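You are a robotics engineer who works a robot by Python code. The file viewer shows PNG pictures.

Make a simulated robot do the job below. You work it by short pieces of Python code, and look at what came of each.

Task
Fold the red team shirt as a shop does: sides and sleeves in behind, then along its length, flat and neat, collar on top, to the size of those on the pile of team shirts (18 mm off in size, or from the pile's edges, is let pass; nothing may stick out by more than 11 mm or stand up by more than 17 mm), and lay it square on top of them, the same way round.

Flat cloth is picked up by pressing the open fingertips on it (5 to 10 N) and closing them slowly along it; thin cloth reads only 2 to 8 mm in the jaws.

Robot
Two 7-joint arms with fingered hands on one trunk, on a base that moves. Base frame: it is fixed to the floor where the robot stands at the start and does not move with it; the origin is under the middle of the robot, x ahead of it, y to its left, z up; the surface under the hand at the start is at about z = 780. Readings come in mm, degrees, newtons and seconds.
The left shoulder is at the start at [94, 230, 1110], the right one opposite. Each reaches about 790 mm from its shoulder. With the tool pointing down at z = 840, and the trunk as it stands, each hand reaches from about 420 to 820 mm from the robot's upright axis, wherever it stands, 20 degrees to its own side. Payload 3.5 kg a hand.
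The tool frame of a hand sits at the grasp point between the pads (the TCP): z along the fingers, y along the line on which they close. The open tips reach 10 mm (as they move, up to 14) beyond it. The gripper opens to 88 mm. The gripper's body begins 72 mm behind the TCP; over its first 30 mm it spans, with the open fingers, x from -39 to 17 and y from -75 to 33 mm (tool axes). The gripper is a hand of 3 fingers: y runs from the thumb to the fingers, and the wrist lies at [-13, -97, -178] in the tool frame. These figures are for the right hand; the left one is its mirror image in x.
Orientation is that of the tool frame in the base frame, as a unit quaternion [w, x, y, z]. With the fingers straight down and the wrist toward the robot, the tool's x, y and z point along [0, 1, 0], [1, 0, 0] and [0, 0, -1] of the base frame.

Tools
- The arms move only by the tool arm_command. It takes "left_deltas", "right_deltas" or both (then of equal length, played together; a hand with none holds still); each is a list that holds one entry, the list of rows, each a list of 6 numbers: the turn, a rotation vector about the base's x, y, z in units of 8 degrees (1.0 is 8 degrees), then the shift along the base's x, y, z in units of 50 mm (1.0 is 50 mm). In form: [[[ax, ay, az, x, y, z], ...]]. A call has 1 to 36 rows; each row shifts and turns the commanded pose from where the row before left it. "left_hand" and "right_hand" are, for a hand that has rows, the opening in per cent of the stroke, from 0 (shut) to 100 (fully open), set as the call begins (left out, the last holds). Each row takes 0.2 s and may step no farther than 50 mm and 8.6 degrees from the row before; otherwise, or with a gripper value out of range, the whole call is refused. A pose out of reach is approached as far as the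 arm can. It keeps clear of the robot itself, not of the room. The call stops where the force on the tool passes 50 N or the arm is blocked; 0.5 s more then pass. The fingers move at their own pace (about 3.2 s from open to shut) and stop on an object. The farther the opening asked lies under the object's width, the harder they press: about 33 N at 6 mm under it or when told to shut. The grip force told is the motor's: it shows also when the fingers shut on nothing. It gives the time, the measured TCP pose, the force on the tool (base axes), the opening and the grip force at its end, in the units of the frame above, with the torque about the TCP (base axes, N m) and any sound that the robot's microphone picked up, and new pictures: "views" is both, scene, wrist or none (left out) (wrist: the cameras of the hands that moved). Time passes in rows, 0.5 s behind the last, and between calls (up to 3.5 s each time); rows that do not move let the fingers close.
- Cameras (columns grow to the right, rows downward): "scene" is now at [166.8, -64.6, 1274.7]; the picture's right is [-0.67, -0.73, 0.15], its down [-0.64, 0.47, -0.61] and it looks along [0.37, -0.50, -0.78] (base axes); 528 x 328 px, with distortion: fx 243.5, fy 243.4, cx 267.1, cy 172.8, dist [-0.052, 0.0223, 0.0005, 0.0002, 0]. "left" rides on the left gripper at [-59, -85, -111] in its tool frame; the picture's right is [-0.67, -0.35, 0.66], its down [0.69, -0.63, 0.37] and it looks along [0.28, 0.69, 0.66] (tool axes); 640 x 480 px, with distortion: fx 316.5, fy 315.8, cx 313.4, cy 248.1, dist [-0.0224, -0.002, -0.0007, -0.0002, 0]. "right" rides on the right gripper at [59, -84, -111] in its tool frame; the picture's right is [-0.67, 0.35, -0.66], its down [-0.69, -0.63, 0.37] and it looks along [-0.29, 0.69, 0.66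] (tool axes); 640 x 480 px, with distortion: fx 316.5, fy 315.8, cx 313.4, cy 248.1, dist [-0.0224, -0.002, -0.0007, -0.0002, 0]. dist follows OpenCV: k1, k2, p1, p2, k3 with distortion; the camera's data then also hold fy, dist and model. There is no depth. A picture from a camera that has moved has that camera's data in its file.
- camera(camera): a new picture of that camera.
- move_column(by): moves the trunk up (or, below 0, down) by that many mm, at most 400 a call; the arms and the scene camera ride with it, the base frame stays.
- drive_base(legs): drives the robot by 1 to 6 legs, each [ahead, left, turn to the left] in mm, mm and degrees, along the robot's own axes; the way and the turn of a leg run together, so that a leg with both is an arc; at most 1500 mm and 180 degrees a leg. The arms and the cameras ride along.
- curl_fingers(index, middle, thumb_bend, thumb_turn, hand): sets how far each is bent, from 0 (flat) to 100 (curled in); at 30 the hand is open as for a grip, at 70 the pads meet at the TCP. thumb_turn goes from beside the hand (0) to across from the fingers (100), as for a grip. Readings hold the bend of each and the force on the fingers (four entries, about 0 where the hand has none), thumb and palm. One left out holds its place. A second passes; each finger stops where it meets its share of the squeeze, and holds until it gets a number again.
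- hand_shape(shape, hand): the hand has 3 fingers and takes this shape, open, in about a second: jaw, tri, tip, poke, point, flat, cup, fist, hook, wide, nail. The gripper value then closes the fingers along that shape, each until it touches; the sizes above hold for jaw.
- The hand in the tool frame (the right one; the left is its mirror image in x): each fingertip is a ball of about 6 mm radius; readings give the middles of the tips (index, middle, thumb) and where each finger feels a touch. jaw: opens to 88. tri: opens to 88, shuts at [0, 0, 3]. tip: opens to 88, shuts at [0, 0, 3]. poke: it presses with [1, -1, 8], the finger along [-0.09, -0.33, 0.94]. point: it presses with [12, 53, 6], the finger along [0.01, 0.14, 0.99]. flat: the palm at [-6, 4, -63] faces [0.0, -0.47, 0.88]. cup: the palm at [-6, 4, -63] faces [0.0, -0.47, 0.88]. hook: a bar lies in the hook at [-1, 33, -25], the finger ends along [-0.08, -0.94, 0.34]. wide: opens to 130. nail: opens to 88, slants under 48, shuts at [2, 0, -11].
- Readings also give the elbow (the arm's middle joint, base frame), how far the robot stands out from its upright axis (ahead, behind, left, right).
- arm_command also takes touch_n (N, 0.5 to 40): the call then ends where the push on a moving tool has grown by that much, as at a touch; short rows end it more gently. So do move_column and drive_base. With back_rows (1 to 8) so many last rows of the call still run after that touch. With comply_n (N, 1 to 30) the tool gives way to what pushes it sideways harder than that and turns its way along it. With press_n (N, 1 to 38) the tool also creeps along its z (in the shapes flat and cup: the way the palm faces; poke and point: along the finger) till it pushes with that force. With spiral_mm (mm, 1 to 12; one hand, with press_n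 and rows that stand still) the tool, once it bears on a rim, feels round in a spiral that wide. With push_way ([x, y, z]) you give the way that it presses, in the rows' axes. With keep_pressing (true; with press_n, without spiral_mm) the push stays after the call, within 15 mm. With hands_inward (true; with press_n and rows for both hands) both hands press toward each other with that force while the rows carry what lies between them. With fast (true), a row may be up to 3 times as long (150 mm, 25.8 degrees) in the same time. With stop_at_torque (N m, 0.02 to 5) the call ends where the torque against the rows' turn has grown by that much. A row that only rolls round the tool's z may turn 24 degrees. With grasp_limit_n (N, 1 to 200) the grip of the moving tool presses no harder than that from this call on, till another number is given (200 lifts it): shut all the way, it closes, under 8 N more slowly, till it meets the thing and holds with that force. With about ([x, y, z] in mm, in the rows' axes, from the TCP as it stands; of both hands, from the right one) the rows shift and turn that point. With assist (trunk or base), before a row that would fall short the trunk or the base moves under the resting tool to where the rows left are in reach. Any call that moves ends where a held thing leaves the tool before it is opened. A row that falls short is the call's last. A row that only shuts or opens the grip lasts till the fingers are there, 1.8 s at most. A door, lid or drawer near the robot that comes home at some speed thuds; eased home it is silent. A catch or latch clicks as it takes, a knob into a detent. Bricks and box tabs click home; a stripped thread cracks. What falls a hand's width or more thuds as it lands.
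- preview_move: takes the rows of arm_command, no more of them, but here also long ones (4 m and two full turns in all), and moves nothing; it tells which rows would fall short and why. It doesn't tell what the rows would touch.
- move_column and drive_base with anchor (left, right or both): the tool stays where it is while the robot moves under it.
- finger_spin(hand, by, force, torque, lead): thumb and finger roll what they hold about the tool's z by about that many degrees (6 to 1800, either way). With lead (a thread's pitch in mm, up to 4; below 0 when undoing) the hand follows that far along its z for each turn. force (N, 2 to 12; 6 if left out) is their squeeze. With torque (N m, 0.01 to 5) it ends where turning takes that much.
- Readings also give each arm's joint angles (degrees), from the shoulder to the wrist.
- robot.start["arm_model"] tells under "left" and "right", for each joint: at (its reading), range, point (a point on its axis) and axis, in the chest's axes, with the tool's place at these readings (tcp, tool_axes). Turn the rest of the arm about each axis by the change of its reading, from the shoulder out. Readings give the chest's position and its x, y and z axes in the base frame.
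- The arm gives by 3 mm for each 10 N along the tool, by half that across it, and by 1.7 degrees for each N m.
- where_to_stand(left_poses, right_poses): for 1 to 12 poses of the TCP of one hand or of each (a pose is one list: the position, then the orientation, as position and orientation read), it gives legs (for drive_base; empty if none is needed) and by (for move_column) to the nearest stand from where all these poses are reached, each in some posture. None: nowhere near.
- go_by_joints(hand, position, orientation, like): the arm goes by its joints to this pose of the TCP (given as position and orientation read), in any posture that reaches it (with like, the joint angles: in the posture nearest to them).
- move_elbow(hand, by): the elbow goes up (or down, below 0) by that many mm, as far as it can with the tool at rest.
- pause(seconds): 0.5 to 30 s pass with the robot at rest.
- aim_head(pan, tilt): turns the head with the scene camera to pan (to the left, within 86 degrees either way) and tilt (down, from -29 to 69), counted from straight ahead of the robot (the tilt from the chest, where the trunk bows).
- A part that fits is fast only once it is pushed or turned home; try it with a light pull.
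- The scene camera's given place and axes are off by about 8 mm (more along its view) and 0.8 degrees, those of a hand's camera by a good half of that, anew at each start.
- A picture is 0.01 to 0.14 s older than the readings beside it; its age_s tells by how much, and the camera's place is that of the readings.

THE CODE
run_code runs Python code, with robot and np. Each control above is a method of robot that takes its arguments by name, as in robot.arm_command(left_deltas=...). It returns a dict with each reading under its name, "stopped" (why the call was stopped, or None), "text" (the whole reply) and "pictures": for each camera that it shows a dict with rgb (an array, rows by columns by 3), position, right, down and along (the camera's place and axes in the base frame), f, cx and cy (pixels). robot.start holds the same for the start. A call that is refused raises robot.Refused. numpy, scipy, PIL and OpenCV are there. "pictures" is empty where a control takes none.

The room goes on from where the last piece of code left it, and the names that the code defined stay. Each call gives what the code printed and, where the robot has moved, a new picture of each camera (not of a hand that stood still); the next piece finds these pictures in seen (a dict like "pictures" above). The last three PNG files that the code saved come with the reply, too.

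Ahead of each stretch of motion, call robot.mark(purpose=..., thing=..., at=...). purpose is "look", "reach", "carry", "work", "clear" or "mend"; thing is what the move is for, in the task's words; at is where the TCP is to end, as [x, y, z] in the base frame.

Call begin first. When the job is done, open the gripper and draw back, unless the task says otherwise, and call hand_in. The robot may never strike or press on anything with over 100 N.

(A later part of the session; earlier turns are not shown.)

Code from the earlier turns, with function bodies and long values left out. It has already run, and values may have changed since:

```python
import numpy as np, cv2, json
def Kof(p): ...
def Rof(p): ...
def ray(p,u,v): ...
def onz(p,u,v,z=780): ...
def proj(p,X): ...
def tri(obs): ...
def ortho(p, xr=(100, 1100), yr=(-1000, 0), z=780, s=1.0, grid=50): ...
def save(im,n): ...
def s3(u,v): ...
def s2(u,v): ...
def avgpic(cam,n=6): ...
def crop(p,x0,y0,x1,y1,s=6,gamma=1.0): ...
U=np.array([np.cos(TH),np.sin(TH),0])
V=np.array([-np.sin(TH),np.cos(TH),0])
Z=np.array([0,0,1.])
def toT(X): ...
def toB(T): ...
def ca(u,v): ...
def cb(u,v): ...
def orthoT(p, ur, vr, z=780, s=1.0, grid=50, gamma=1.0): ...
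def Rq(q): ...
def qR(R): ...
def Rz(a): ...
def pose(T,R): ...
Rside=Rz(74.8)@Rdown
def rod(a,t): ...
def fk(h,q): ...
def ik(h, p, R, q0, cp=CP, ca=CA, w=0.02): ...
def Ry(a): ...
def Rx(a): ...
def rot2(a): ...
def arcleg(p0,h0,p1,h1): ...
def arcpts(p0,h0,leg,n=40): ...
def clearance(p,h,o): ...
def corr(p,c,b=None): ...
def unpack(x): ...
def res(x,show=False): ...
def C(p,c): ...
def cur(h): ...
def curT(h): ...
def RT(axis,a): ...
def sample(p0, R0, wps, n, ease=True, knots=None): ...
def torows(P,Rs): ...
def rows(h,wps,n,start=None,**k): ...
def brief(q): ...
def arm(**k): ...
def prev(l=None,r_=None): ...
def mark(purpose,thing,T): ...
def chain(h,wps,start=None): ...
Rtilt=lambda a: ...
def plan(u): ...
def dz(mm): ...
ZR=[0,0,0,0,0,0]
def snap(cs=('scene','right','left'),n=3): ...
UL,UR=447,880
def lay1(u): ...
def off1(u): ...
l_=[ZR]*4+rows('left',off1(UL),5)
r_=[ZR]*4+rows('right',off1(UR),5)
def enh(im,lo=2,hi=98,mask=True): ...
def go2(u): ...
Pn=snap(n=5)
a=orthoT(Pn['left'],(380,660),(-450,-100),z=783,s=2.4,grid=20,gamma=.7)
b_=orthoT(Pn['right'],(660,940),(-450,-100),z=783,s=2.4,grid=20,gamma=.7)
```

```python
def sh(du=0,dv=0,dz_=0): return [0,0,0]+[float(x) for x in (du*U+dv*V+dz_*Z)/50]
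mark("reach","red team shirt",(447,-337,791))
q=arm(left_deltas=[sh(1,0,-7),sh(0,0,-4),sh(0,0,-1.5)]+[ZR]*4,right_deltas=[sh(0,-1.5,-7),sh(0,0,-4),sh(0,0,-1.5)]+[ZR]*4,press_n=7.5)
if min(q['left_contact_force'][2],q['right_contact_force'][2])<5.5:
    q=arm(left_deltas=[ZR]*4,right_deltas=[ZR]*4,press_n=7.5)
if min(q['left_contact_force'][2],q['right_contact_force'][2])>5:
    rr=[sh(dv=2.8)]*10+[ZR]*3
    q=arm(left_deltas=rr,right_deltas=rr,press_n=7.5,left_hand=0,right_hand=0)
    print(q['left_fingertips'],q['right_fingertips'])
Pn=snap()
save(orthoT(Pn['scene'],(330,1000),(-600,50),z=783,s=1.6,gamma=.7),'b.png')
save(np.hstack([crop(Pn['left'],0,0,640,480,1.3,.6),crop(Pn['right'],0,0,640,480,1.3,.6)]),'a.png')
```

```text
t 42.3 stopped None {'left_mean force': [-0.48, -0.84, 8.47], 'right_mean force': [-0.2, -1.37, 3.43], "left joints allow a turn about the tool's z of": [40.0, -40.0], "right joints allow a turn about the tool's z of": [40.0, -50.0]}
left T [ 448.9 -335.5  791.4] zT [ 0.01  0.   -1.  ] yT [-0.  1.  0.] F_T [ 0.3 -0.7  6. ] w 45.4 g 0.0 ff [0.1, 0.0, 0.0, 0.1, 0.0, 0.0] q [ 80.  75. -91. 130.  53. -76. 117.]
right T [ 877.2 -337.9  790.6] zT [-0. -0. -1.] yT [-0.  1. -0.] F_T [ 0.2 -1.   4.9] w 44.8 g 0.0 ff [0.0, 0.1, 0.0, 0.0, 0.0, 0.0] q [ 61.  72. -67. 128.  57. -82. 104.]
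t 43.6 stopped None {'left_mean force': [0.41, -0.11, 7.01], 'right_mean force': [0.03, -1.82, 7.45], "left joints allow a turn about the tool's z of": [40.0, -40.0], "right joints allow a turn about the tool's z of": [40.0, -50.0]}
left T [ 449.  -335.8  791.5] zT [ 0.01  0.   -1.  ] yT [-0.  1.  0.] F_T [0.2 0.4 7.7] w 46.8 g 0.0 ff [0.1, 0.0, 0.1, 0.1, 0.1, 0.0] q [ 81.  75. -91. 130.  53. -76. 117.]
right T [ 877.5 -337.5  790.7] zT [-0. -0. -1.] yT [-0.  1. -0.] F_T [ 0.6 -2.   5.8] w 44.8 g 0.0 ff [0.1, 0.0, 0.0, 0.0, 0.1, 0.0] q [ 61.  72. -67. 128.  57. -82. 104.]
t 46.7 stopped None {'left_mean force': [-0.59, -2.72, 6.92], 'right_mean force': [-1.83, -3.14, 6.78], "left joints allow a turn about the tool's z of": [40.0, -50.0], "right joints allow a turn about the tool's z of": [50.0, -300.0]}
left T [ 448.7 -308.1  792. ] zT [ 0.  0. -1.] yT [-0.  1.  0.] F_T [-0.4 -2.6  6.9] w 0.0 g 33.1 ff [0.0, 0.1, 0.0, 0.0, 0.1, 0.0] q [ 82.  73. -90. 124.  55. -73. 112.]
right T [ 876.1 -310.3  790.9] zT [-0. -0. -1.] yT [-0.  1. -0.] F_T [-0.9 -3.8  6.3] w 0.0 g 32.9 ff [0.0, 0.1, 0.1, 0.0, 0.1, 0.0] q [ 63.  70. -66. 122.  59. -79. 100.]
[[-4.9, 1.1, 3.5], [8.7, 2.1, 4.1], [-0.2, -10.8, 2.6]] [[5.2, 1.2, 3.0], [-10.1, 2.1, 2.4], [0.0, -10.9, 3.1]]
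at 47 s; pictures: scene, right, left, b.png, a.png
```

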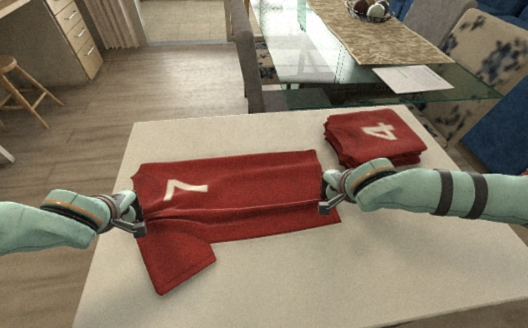

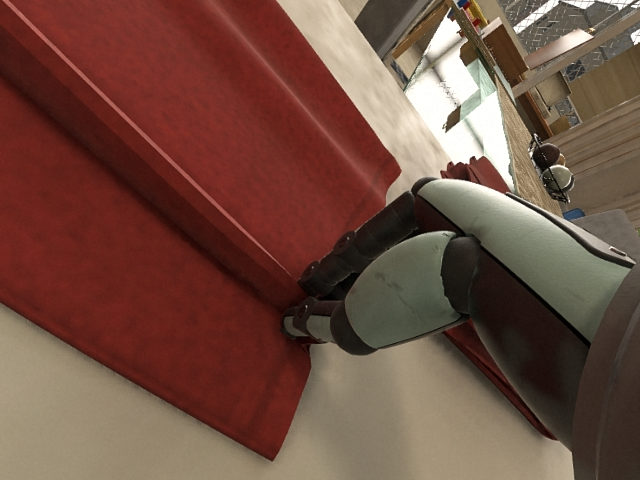

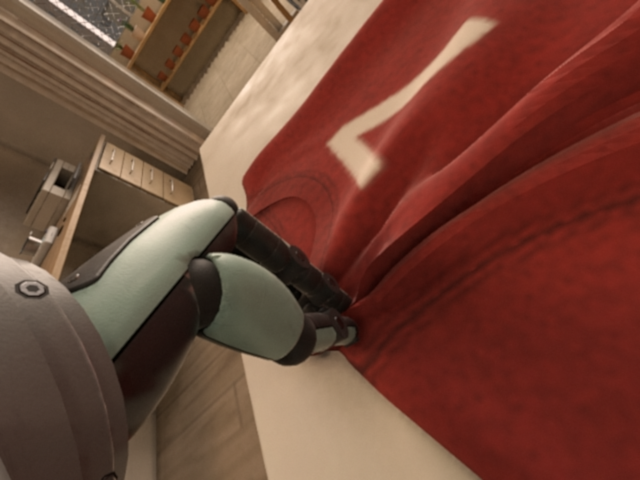

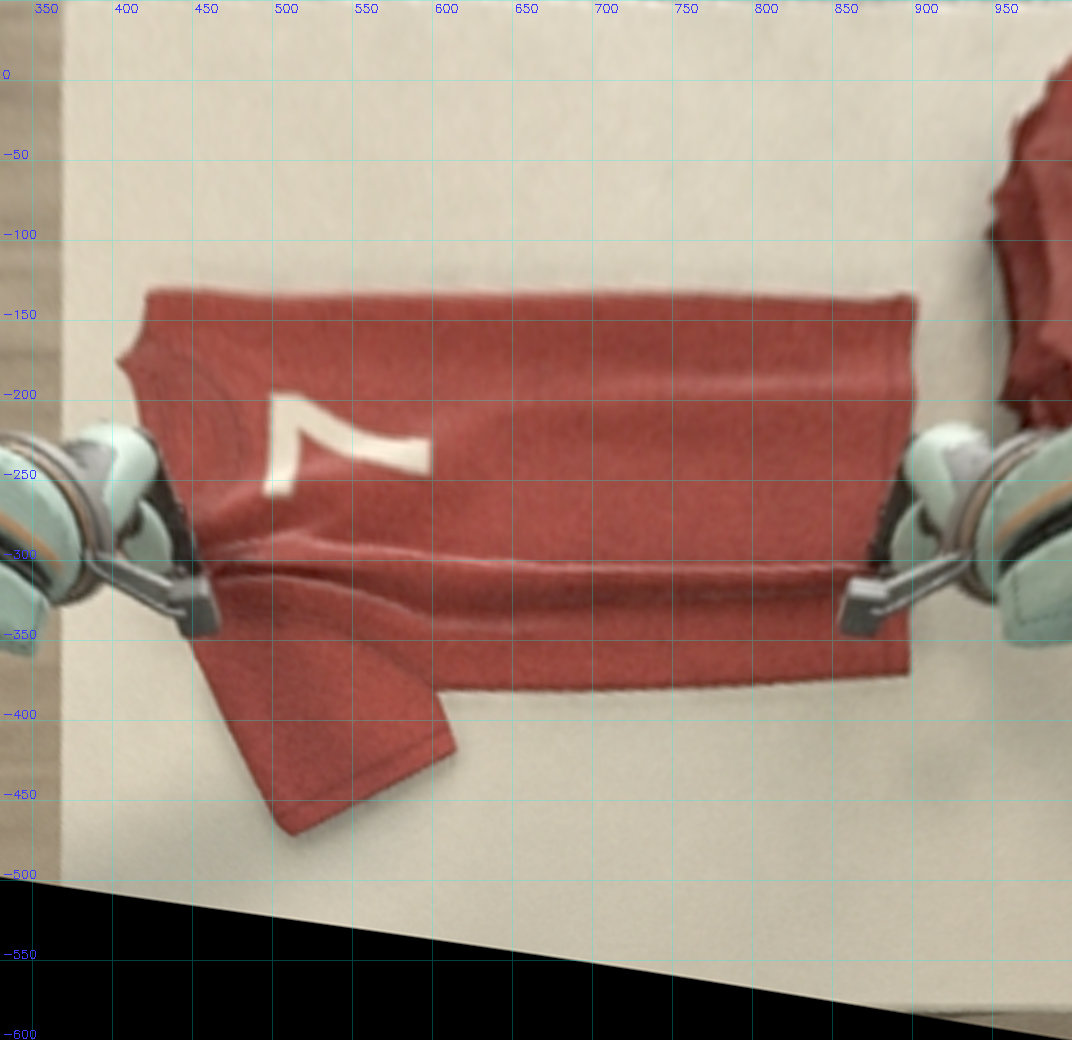

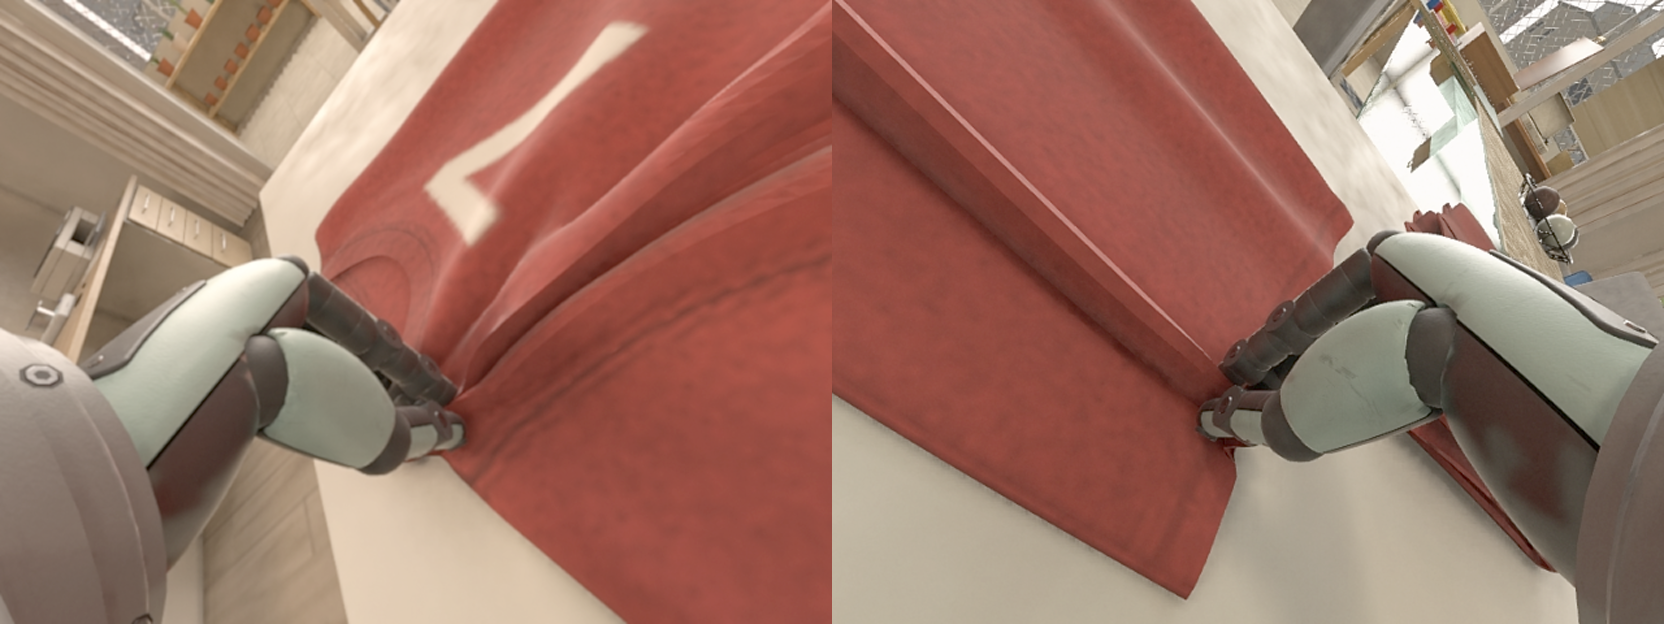

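```python
mark("work","red team shirt",(447,-150,962))
UL,UR=447.5,877.5
def up2(u): return [((u,-298,812),Rside),((u,-225,895),Rside),((u,-150,962),Rside)]
q=arm(left_deltas=rows('left',up2(UL),15),right_deltas=rows('right',up2(UR),15))
Pn=snap(n=5)
save(crop(Pn['scene'],70,50,390,290,4,.6),'b.png')
save(np.hstack([crop(Pn['left'],0,0,640,480,1.3,.6),crop(Pn['right'],0,0,640,480,1.3,.6)]),'a.png')
```

```text
t 51.0 stopped None {"left joints allow a turn about the tool's z of": [90.0, -100.0], "right joints allow a turn about the tool's z of": [100.0, -90.0]}
left T [ 446.6 -150.4  959.4] zT [-0.  0. -1.] yT [-0.  1.  0.] F_T [-0.2 -0.4 -1.1] w 0.0 g 32.5 ff [0.0, 0.1, 0.1, 0.1, 0.1, 0.1] q [102.  65. -83.  89.  92. -72.  76.]
right T [ 877.4 -149.5  959.3] zT [-0.  0. -1.] yT [-0.  1.  0.] F_T [-0.8 -2.4  0.5] w 0.0 g 32.8 ff [0.1, 0.0, 0.0, 0.0, 0.0, 0.0] q [ 88.  59. -59.  86.  88. -85.  72.]
at 51 s; pictures: scene, right, left, b.png, a.png
```

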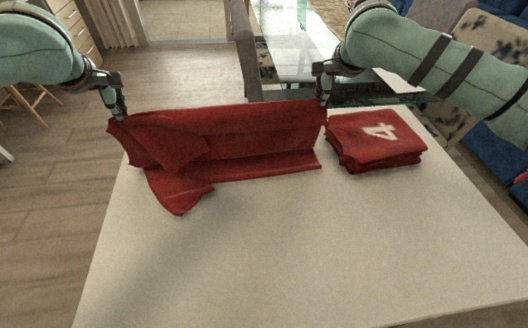

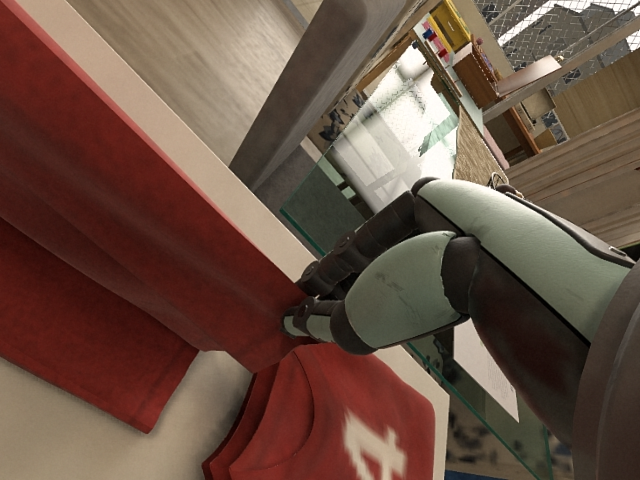

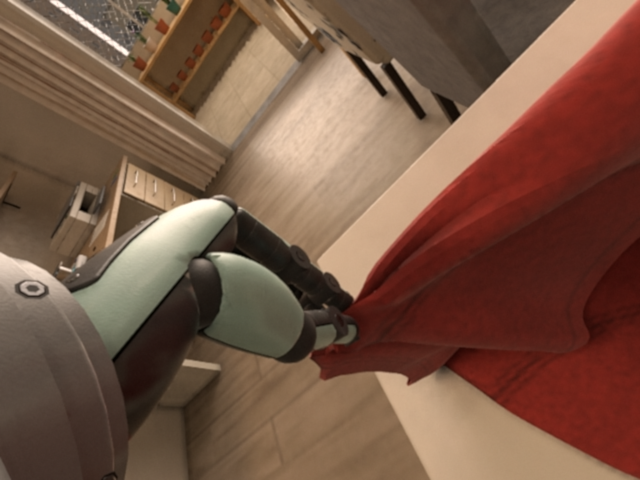

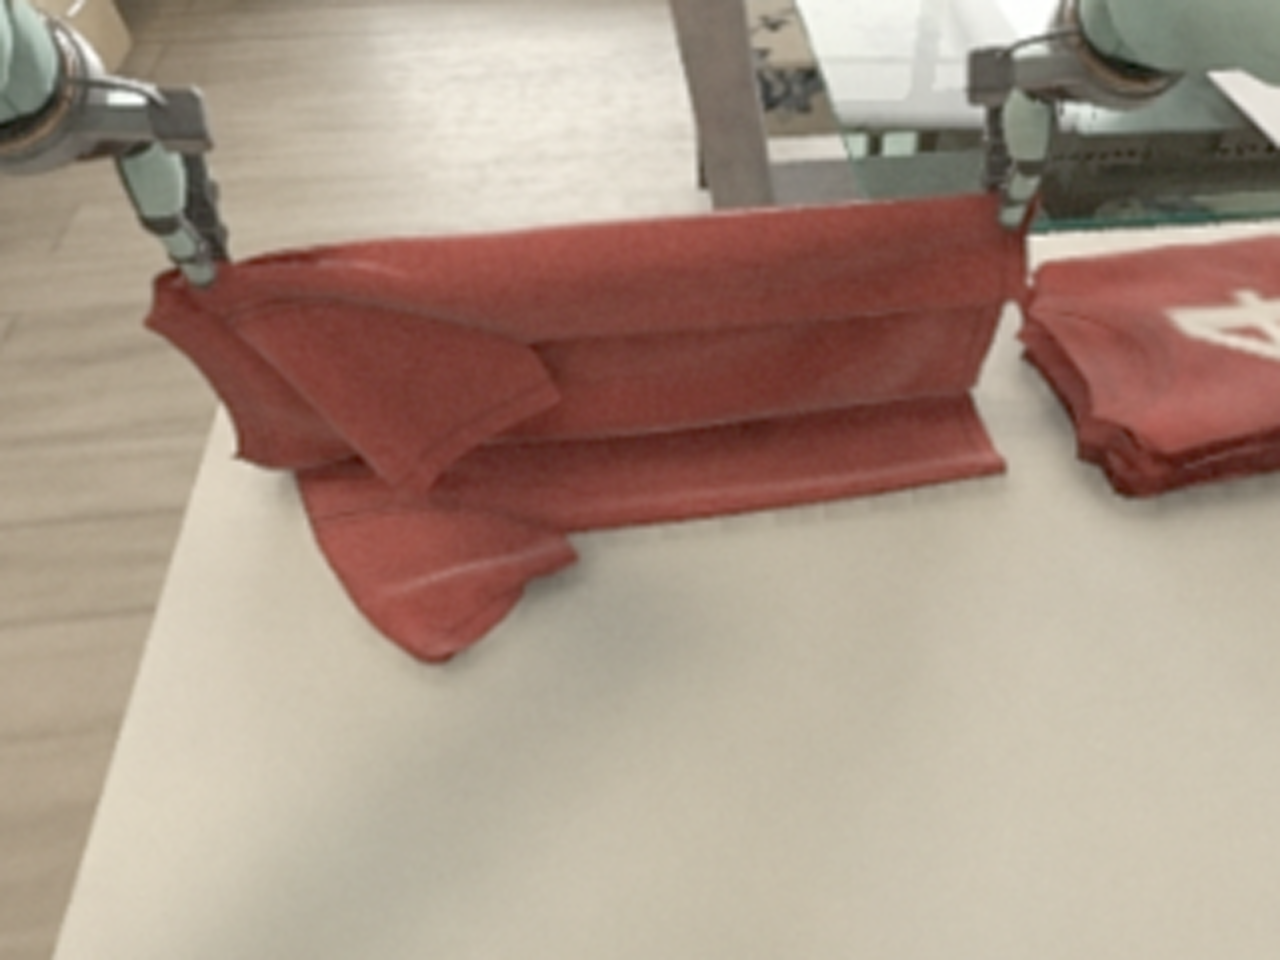

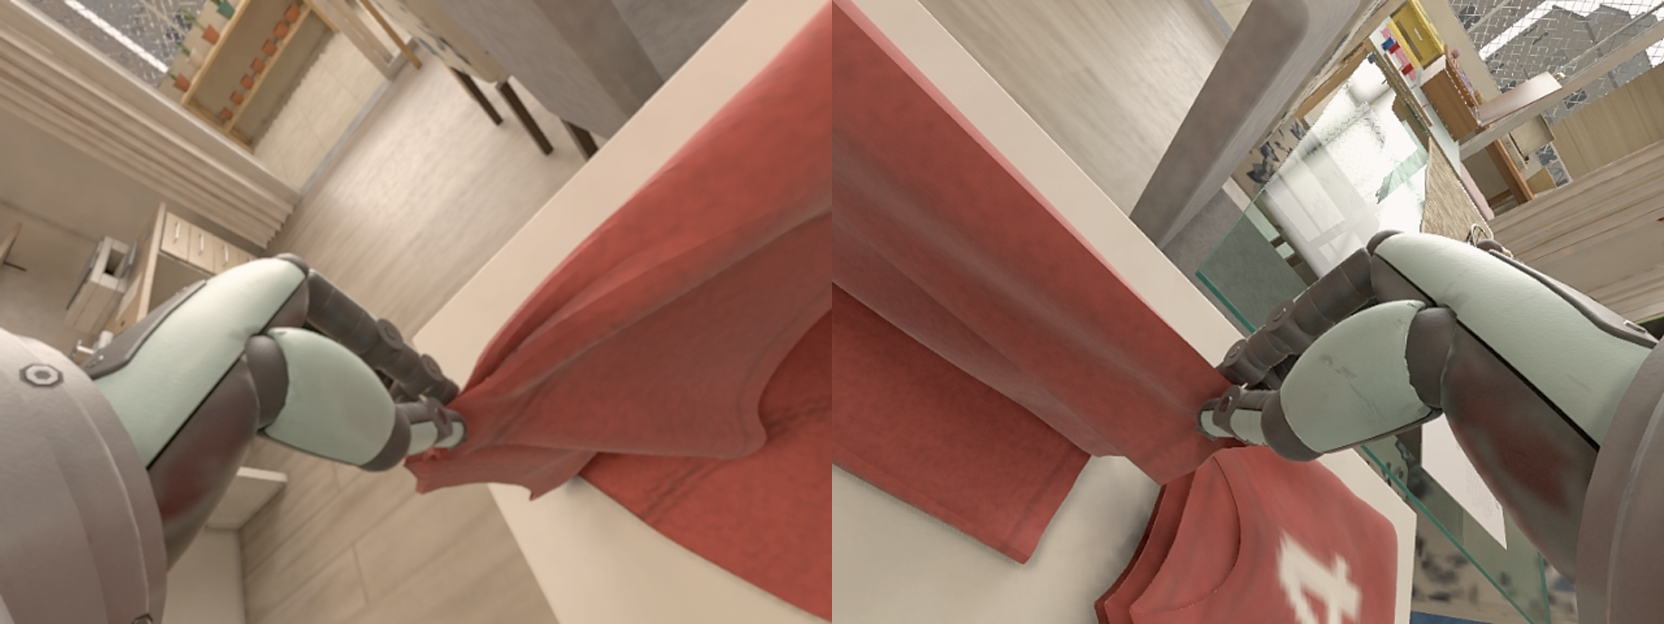

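```python
Pn=snap(n=8);P2=Pn
save(orthoT(Pn['scene'],(400,950),(-350,-50),z=783,s=2.6,grid=20,gamma=.6),'b.png')
a=orthoT(Pn['left'],(400,660),(-300,-80),z=783,s=3,grid=20,gamma=.55);b_=orthoT(Pn['right'],(680,940),(-300,-80),z=783,s=3,grid=20,gamma=.55)
save(np.hstack([a,b_]),'a.png')
save(np.hstack([crop(Pn['left'],400,180,640,480,3,.5),crop(Pn['right'],40,180,280,480,3,.5)]),'c.png')
print(toT(Pn['right']['position']),toT(Pn['left']['position']))
def s4(u,v,x0=70,y0=50,s=4): return (x0+(u+.5)/s-.5,y0+(v+.5)/s-.5)
for n,o in {'sleevetip':[(Pn['scene'],*s4(405,492)),(Pn['left'],575,351)],'sleevetip2':[(Pn['scene'],*s4(428,490)),(Pn['left'],589,340)],'flapcorner':[(Pn['scene'],*s4(1018,299)),(Pn['right'],252,373)],'Acorner':[(Pn['scene'],*s4(1006,470)),(Pn['right'],148,434)]}.items():
    X,e=tri(o);print(n,toT(X).round(1),e)
```

```text
[ 820.80129957 -238.36260685 1067.84796442] [ 507.4975757  -240.49096751 1079.01242996]
sleevetip [ 516.  -200.   813.5] [0.1, 0.1]
sleevetip2 [ 527.9 -198.3  810.7] [1.2, 1.2]
flapcorner [ 895.  -171.9  904.4] [2.1, 2.1]
Acorner [ 900.5 -207.2  786.6] [1.1, 1.1]
at 51 s; pictures: b.png, a.png, c.png
```

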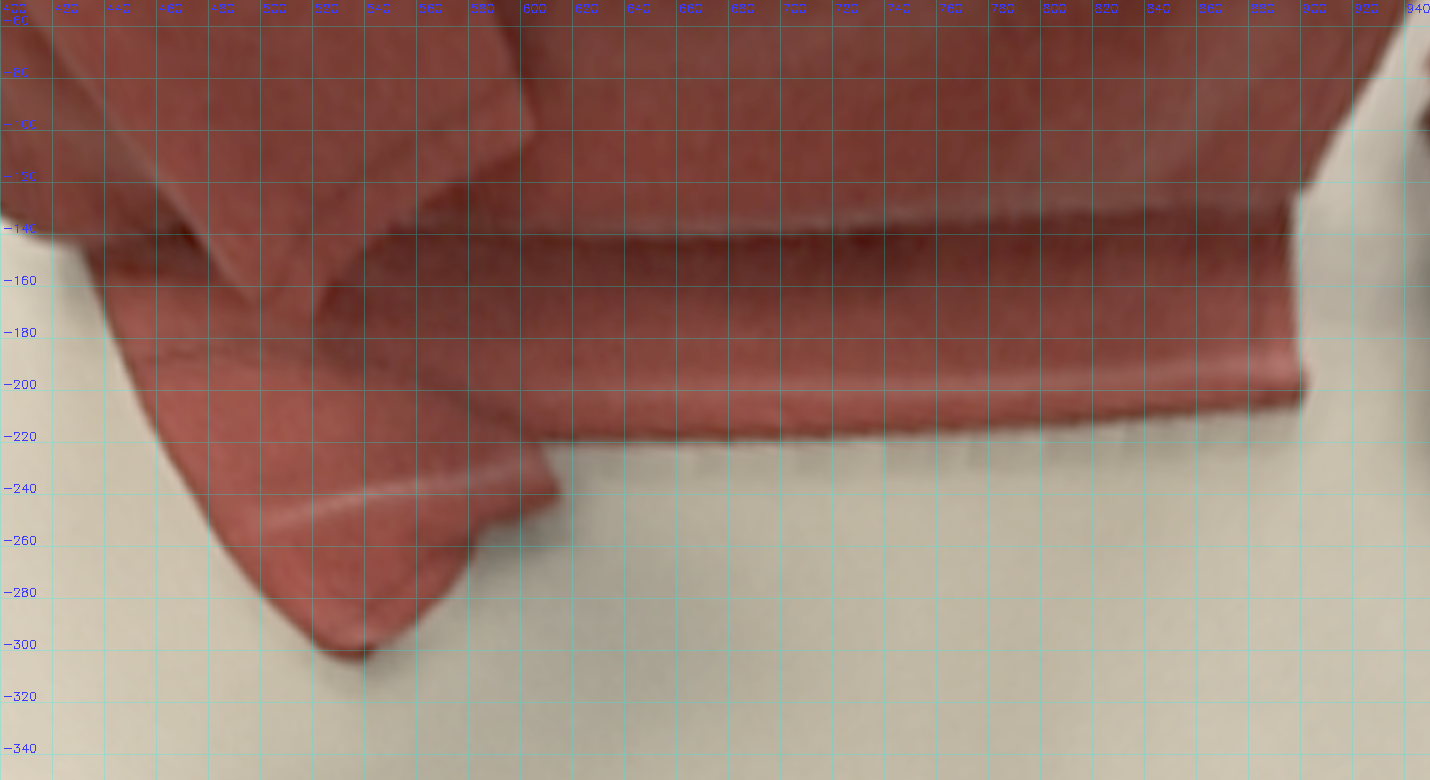

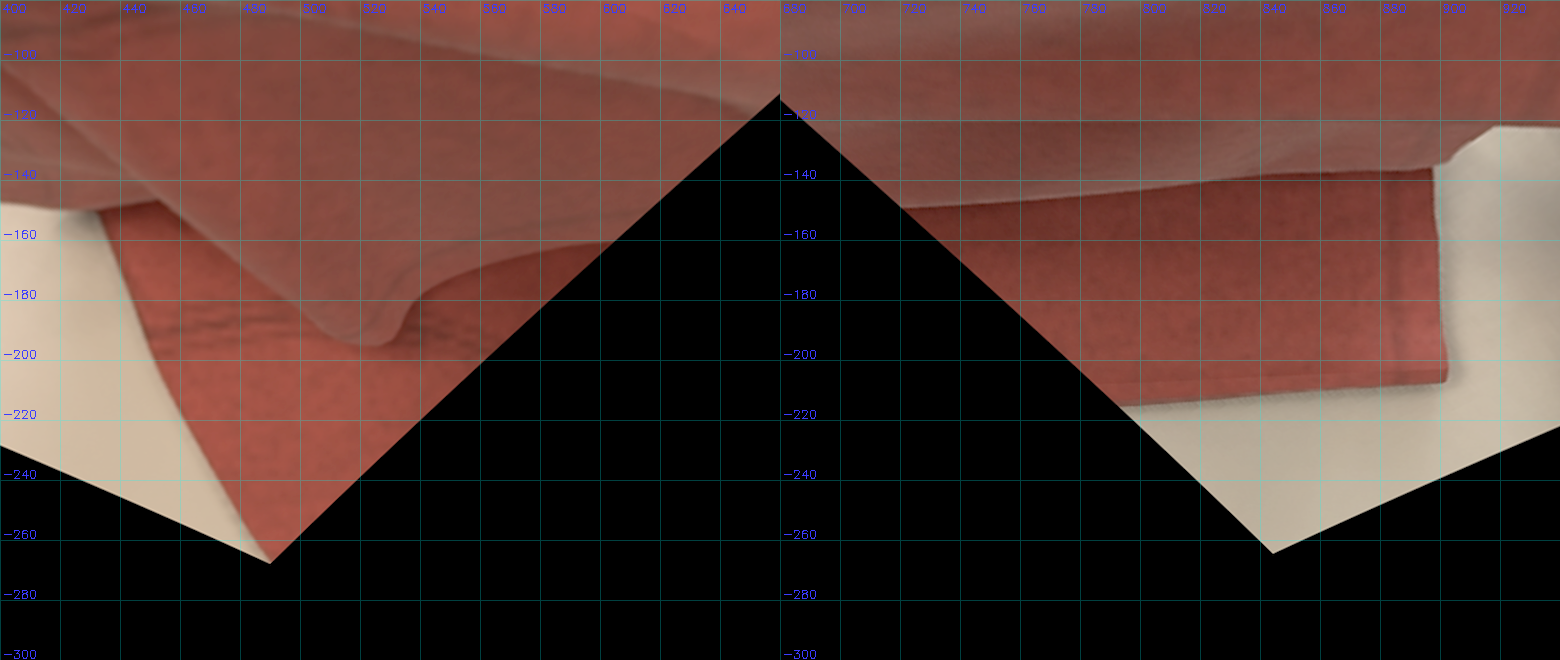

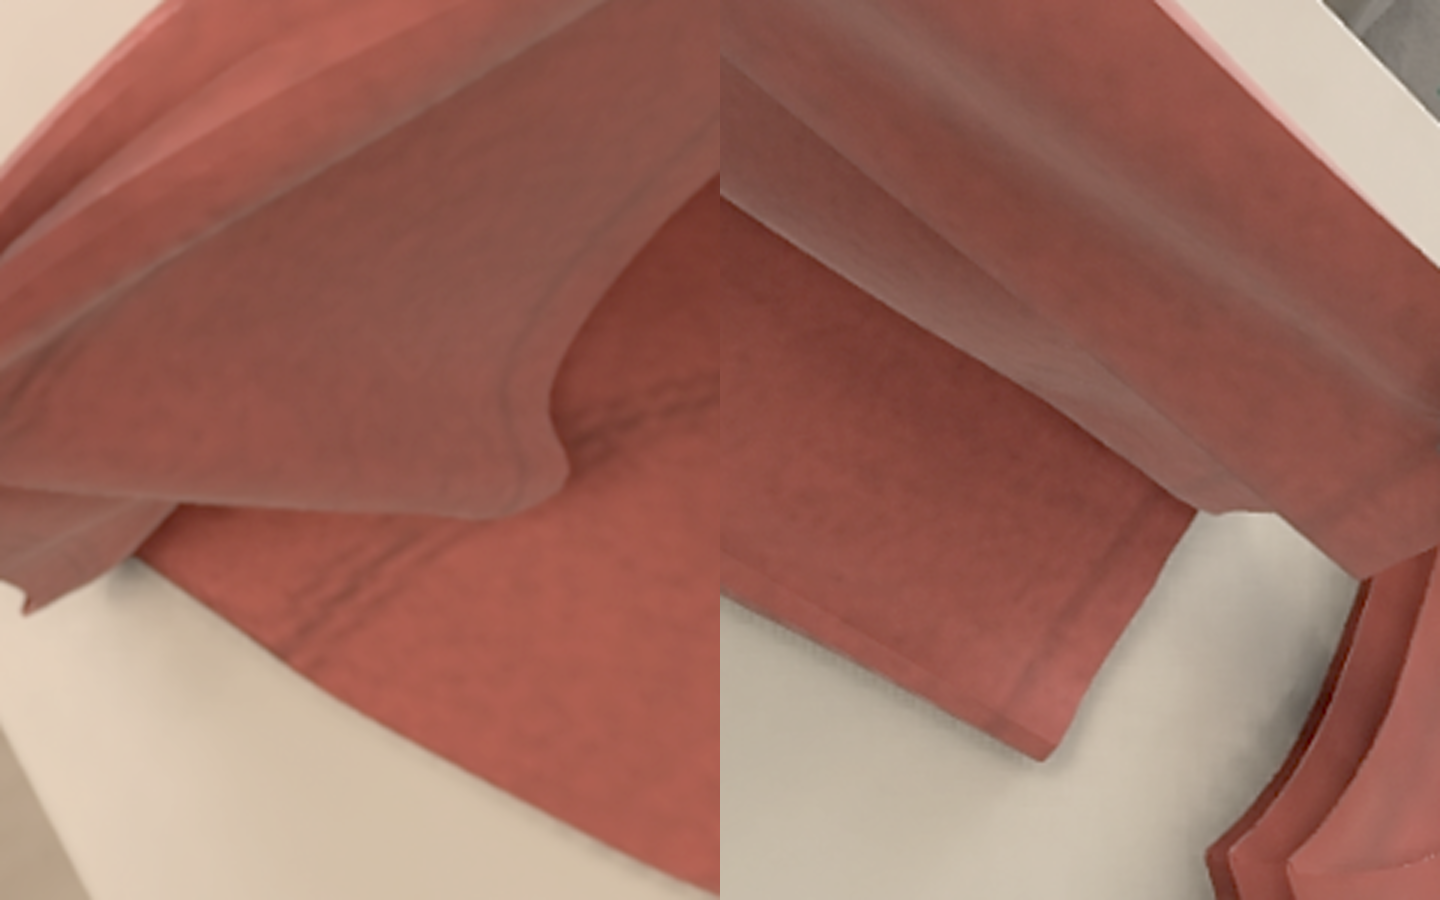

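```python
mark("work","red team shirt",(447,-262,900))
def sw(u): return [((u,-148,942),Rtilt(-4)),((u,-165,931),Rtilt(-8)),((u,-205,927),Rtilt(-12)),((u,-240,919),Rtilt(-15)),((u,-262,899),Rtilt(-18))]
q=arm(left_deltas=rows('left',sw(UL),12),right_deltas=rows('right',sw(UR),12))
Pn=snap(n=5)
save(crop(Pn['scene'],70,70,390,290,4,.6),'b.png')
save(np.hstack([crop(Pn['left'],0,0,640,480,1.3,.55),crop(Pn['right'],0,0,640,480,1.3,.55)]),'a.png')
```

```text
t 54.3 stopped None {"left joints allow a turn about the tool's z of": [40.0, -40.0], "right joints allow a turn about the tool's z of": [50.0, -50.0]}
left T [ 447.6 -262.9  898.8] zT [ 0.    0.3  -0.95] yT [0.   0.95 0.3 ] F_T [-0.4 -0.3 -0.1] w 0.0 g 33.1 ff [0.0, 0.0, 0.1, 0.0, 0.0, 0.1] q [ 88.  79. -85. 130.  49. -77. 116.]
right T [ 877.9 -263.   899.3] zT [ 0.    0.3  -0.95] yT [0.   0.95 0.3 ] F_T [-1.  -0.9  1.1] w 0.0 g 33.1 ff [0.0, 0.0, 0.0, 0.1, 0.1, 0.0] q [ 68.  74. -60. 127.  52. -82. 104.]
at 55 s; pictures: scene, right, left, b.png, a.png
```

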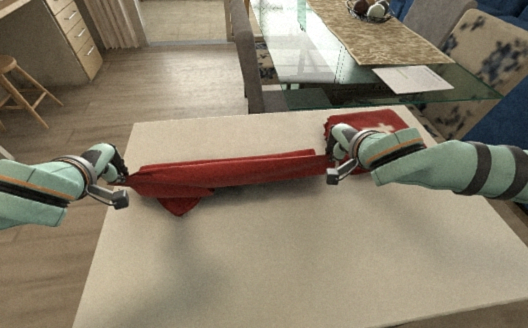

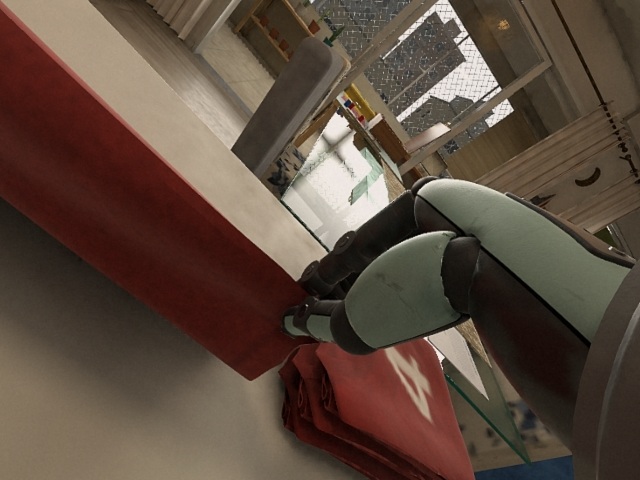

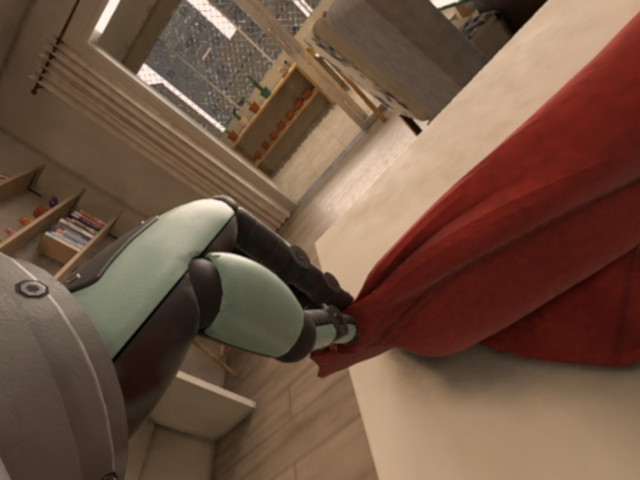

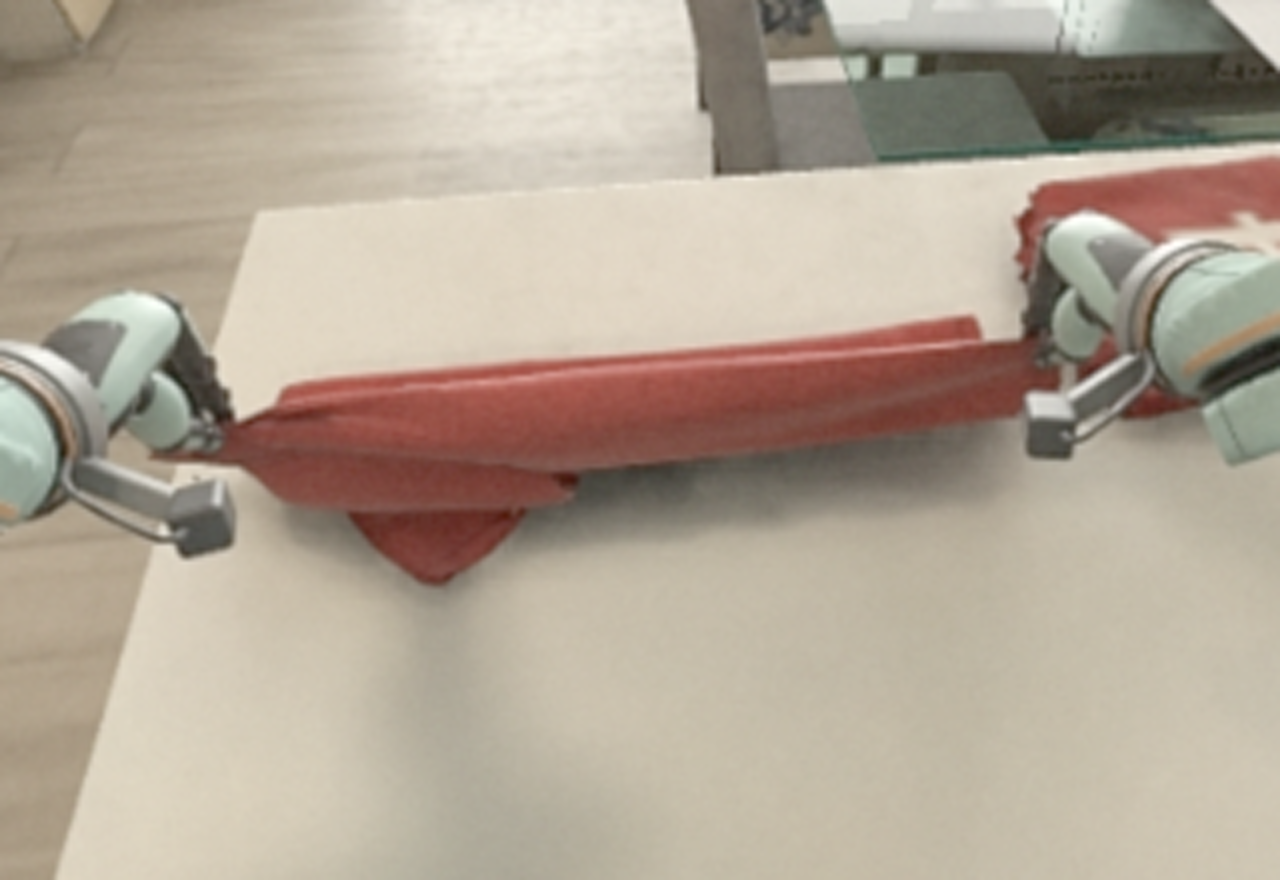

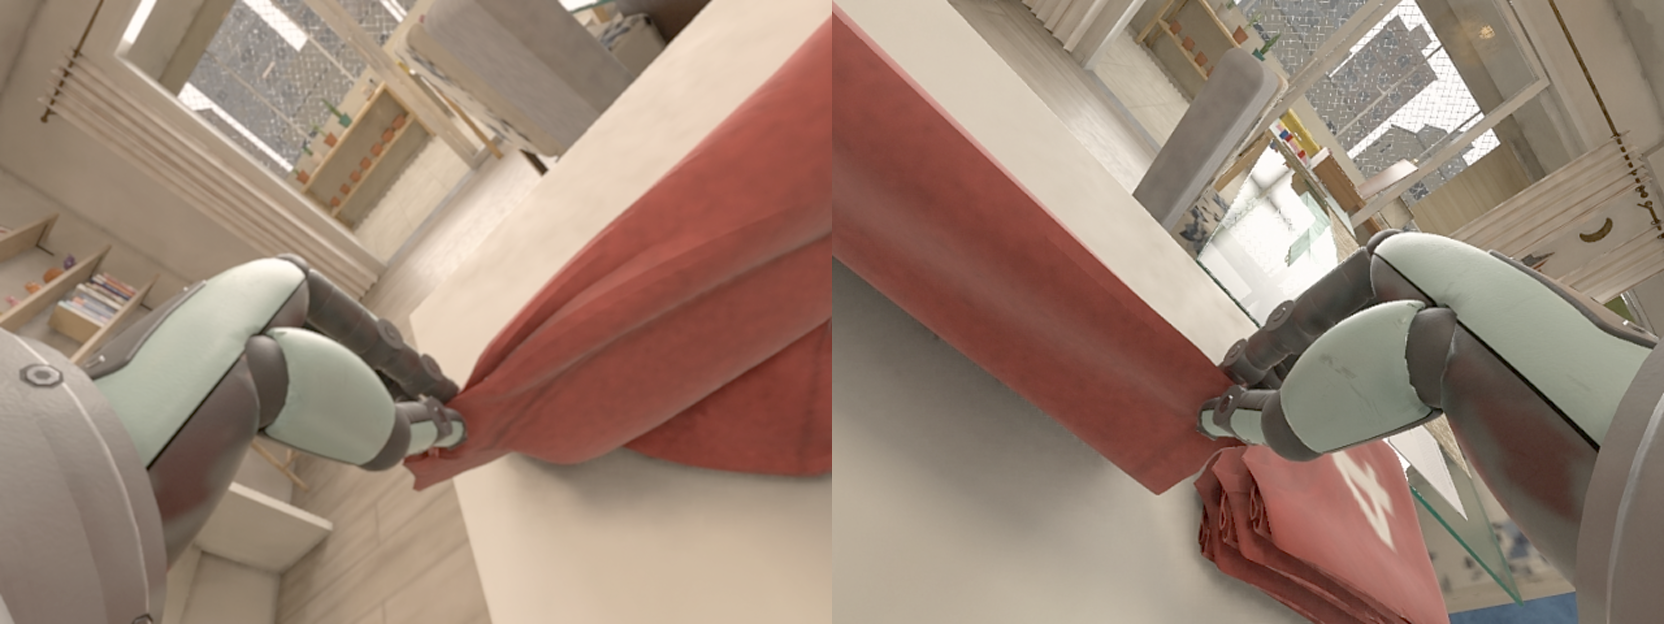

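```python
mark("work","red team shirt",(447,-165,958))
def bk(u): return [((u,-222,937),Rtilt(-18)),((u,-165,958),Rtilt(-18))]
q=arm(left_deltas=rows('left',bk(UL),8),right_deltas=rows('right',bk(UR),8))
Pn=snap(n=5)
save(crop(Pn['scene'],70,50,390,290,4,.6),'b.png')
save(np.hstack([crop(Pn['left'],0,0,640,480,1.3,.55),crop(Pn['right'],0,0,640,480,1.3,.55)]),'a.png')
```

```text
t 56.8 stopped None {"left joints allow a turn about the tool's z of": [30.0, -60.0], "right joints allow a turn about the tool's z of": [60.0, -160.0]}
left T [ 447.5 -164.7  957.8] zT [ 0.    0.31 -0.95] yT [-0.01  0.95  0.31] F_T [-0.8  0.5 -0.7] w 0.0 g 33.1 ff [0.0, 0.0, 0.0, 0.0, 0.0, 0.1] q [ 97.  72. -83. 108.  60. -67.  98.]
right T [ 877.1 -164.3  957.6] zT [ 0.    0.31 -0.95] yT [0.   0.95 0.31] F_T [-0.6 -1.2  0.3] w 0.0 g 32.5 ff [0.0, 0.1, 0.0, 0.1, 0.0, 0.0] q [ 79.  66. -58. 105.  62. -76.  86.]
at 58 s; pictures: scene, right, left, b.png, a.png
```

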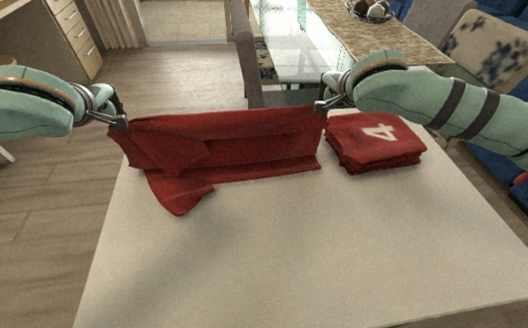

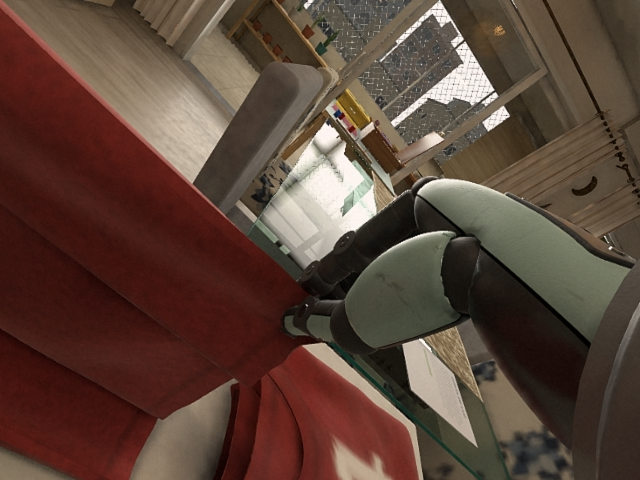

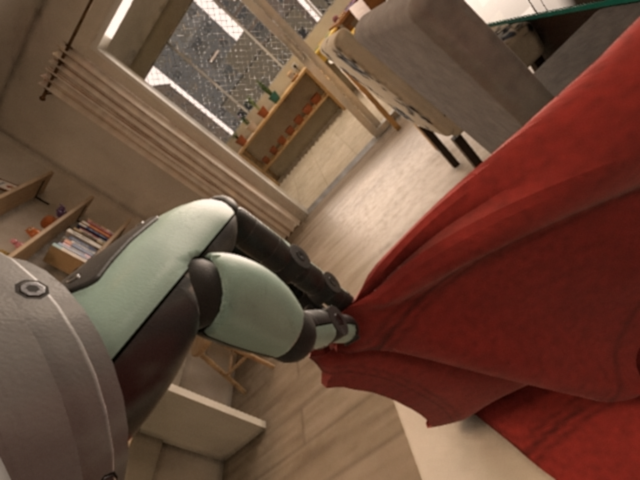

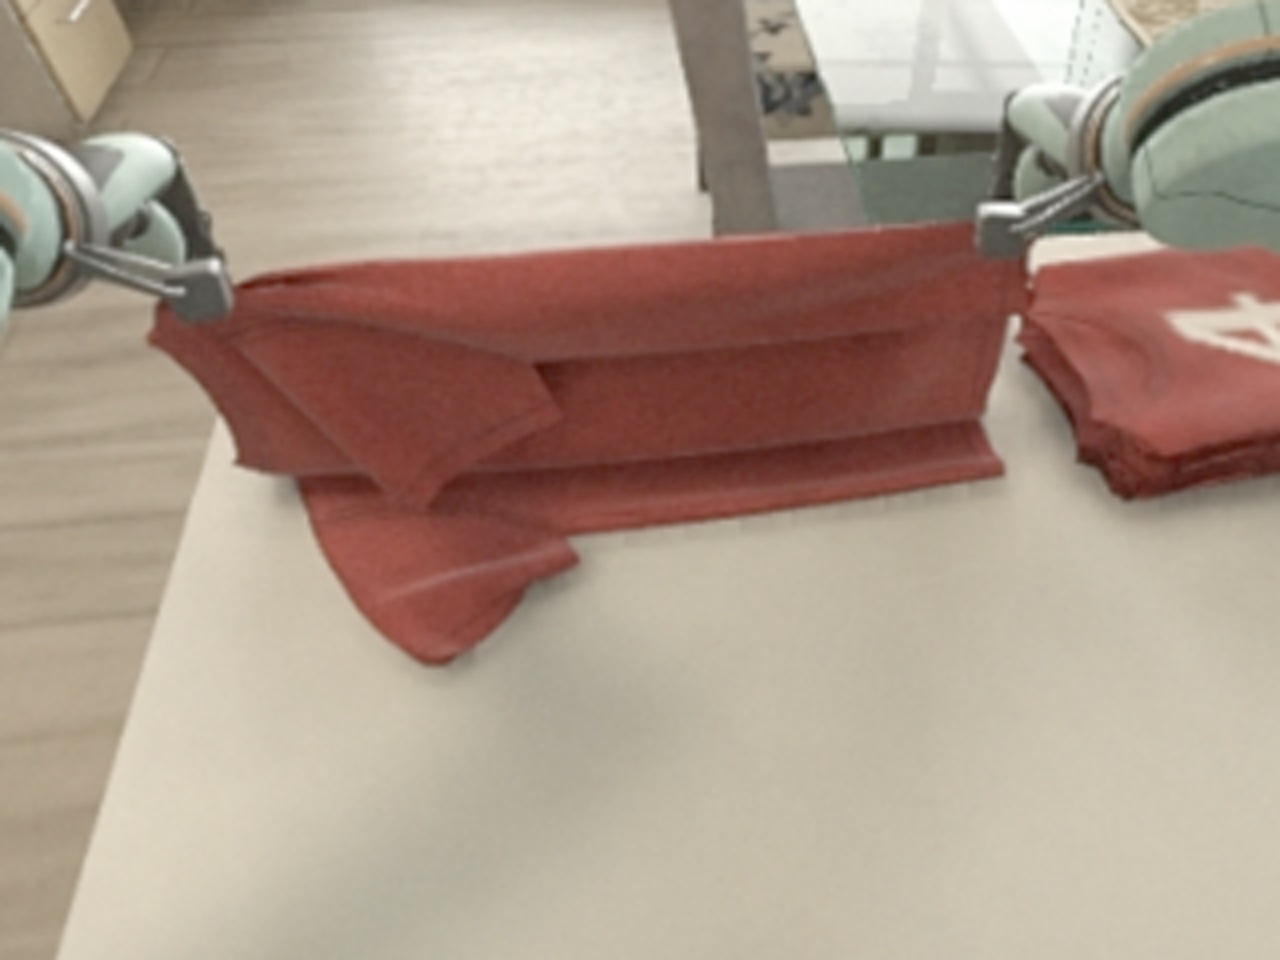

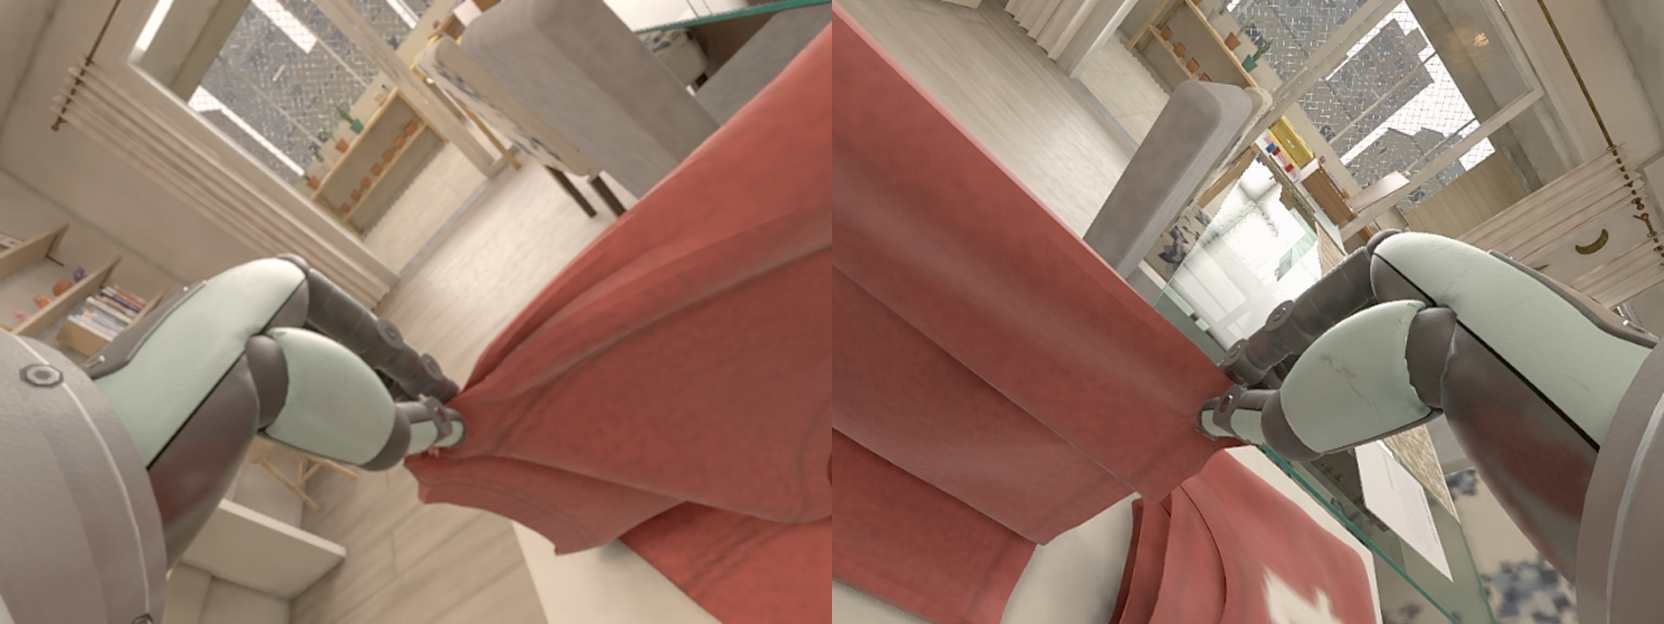

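```python
Pn=snap(n=8);P3=Pn
save(np.hstack([crop(Pn['left'],440,240,640,480,3.5,.45),crop(Pn['scene'],130,130,230,250,7,.5)]),'c.png')
for n,o in {'sleevetip':[(Pn['scene'],*s4(408,507)),(Pn['left'],612,403)],'flapcorner':[(Pn['scene'],*s4(1021,313)),(Pn['right'],252,387)],'Bbelly':[(Pn['scene'],*s4(984,416)),(Pn['right'],162,418)]}.items():
    X,e=tri(o);print(n,toT(X).round(1),e)
save(orthoT(Pn['scene'],(400,950),(-350,-50),z=783,s=2.6,grid=20,gamma=.6),'b.png')
```

```text
sleevetip [ 511.4 -196.1  796.3] [1.0, 1.0]
flapcorner [ 895.1 -179.5  902.7] [1.7, 1.7]
Bbelly [ 898.2 -159.5  792.4] [0.7, 0.7]
at 58 s; pictures: c.png, b.png
```

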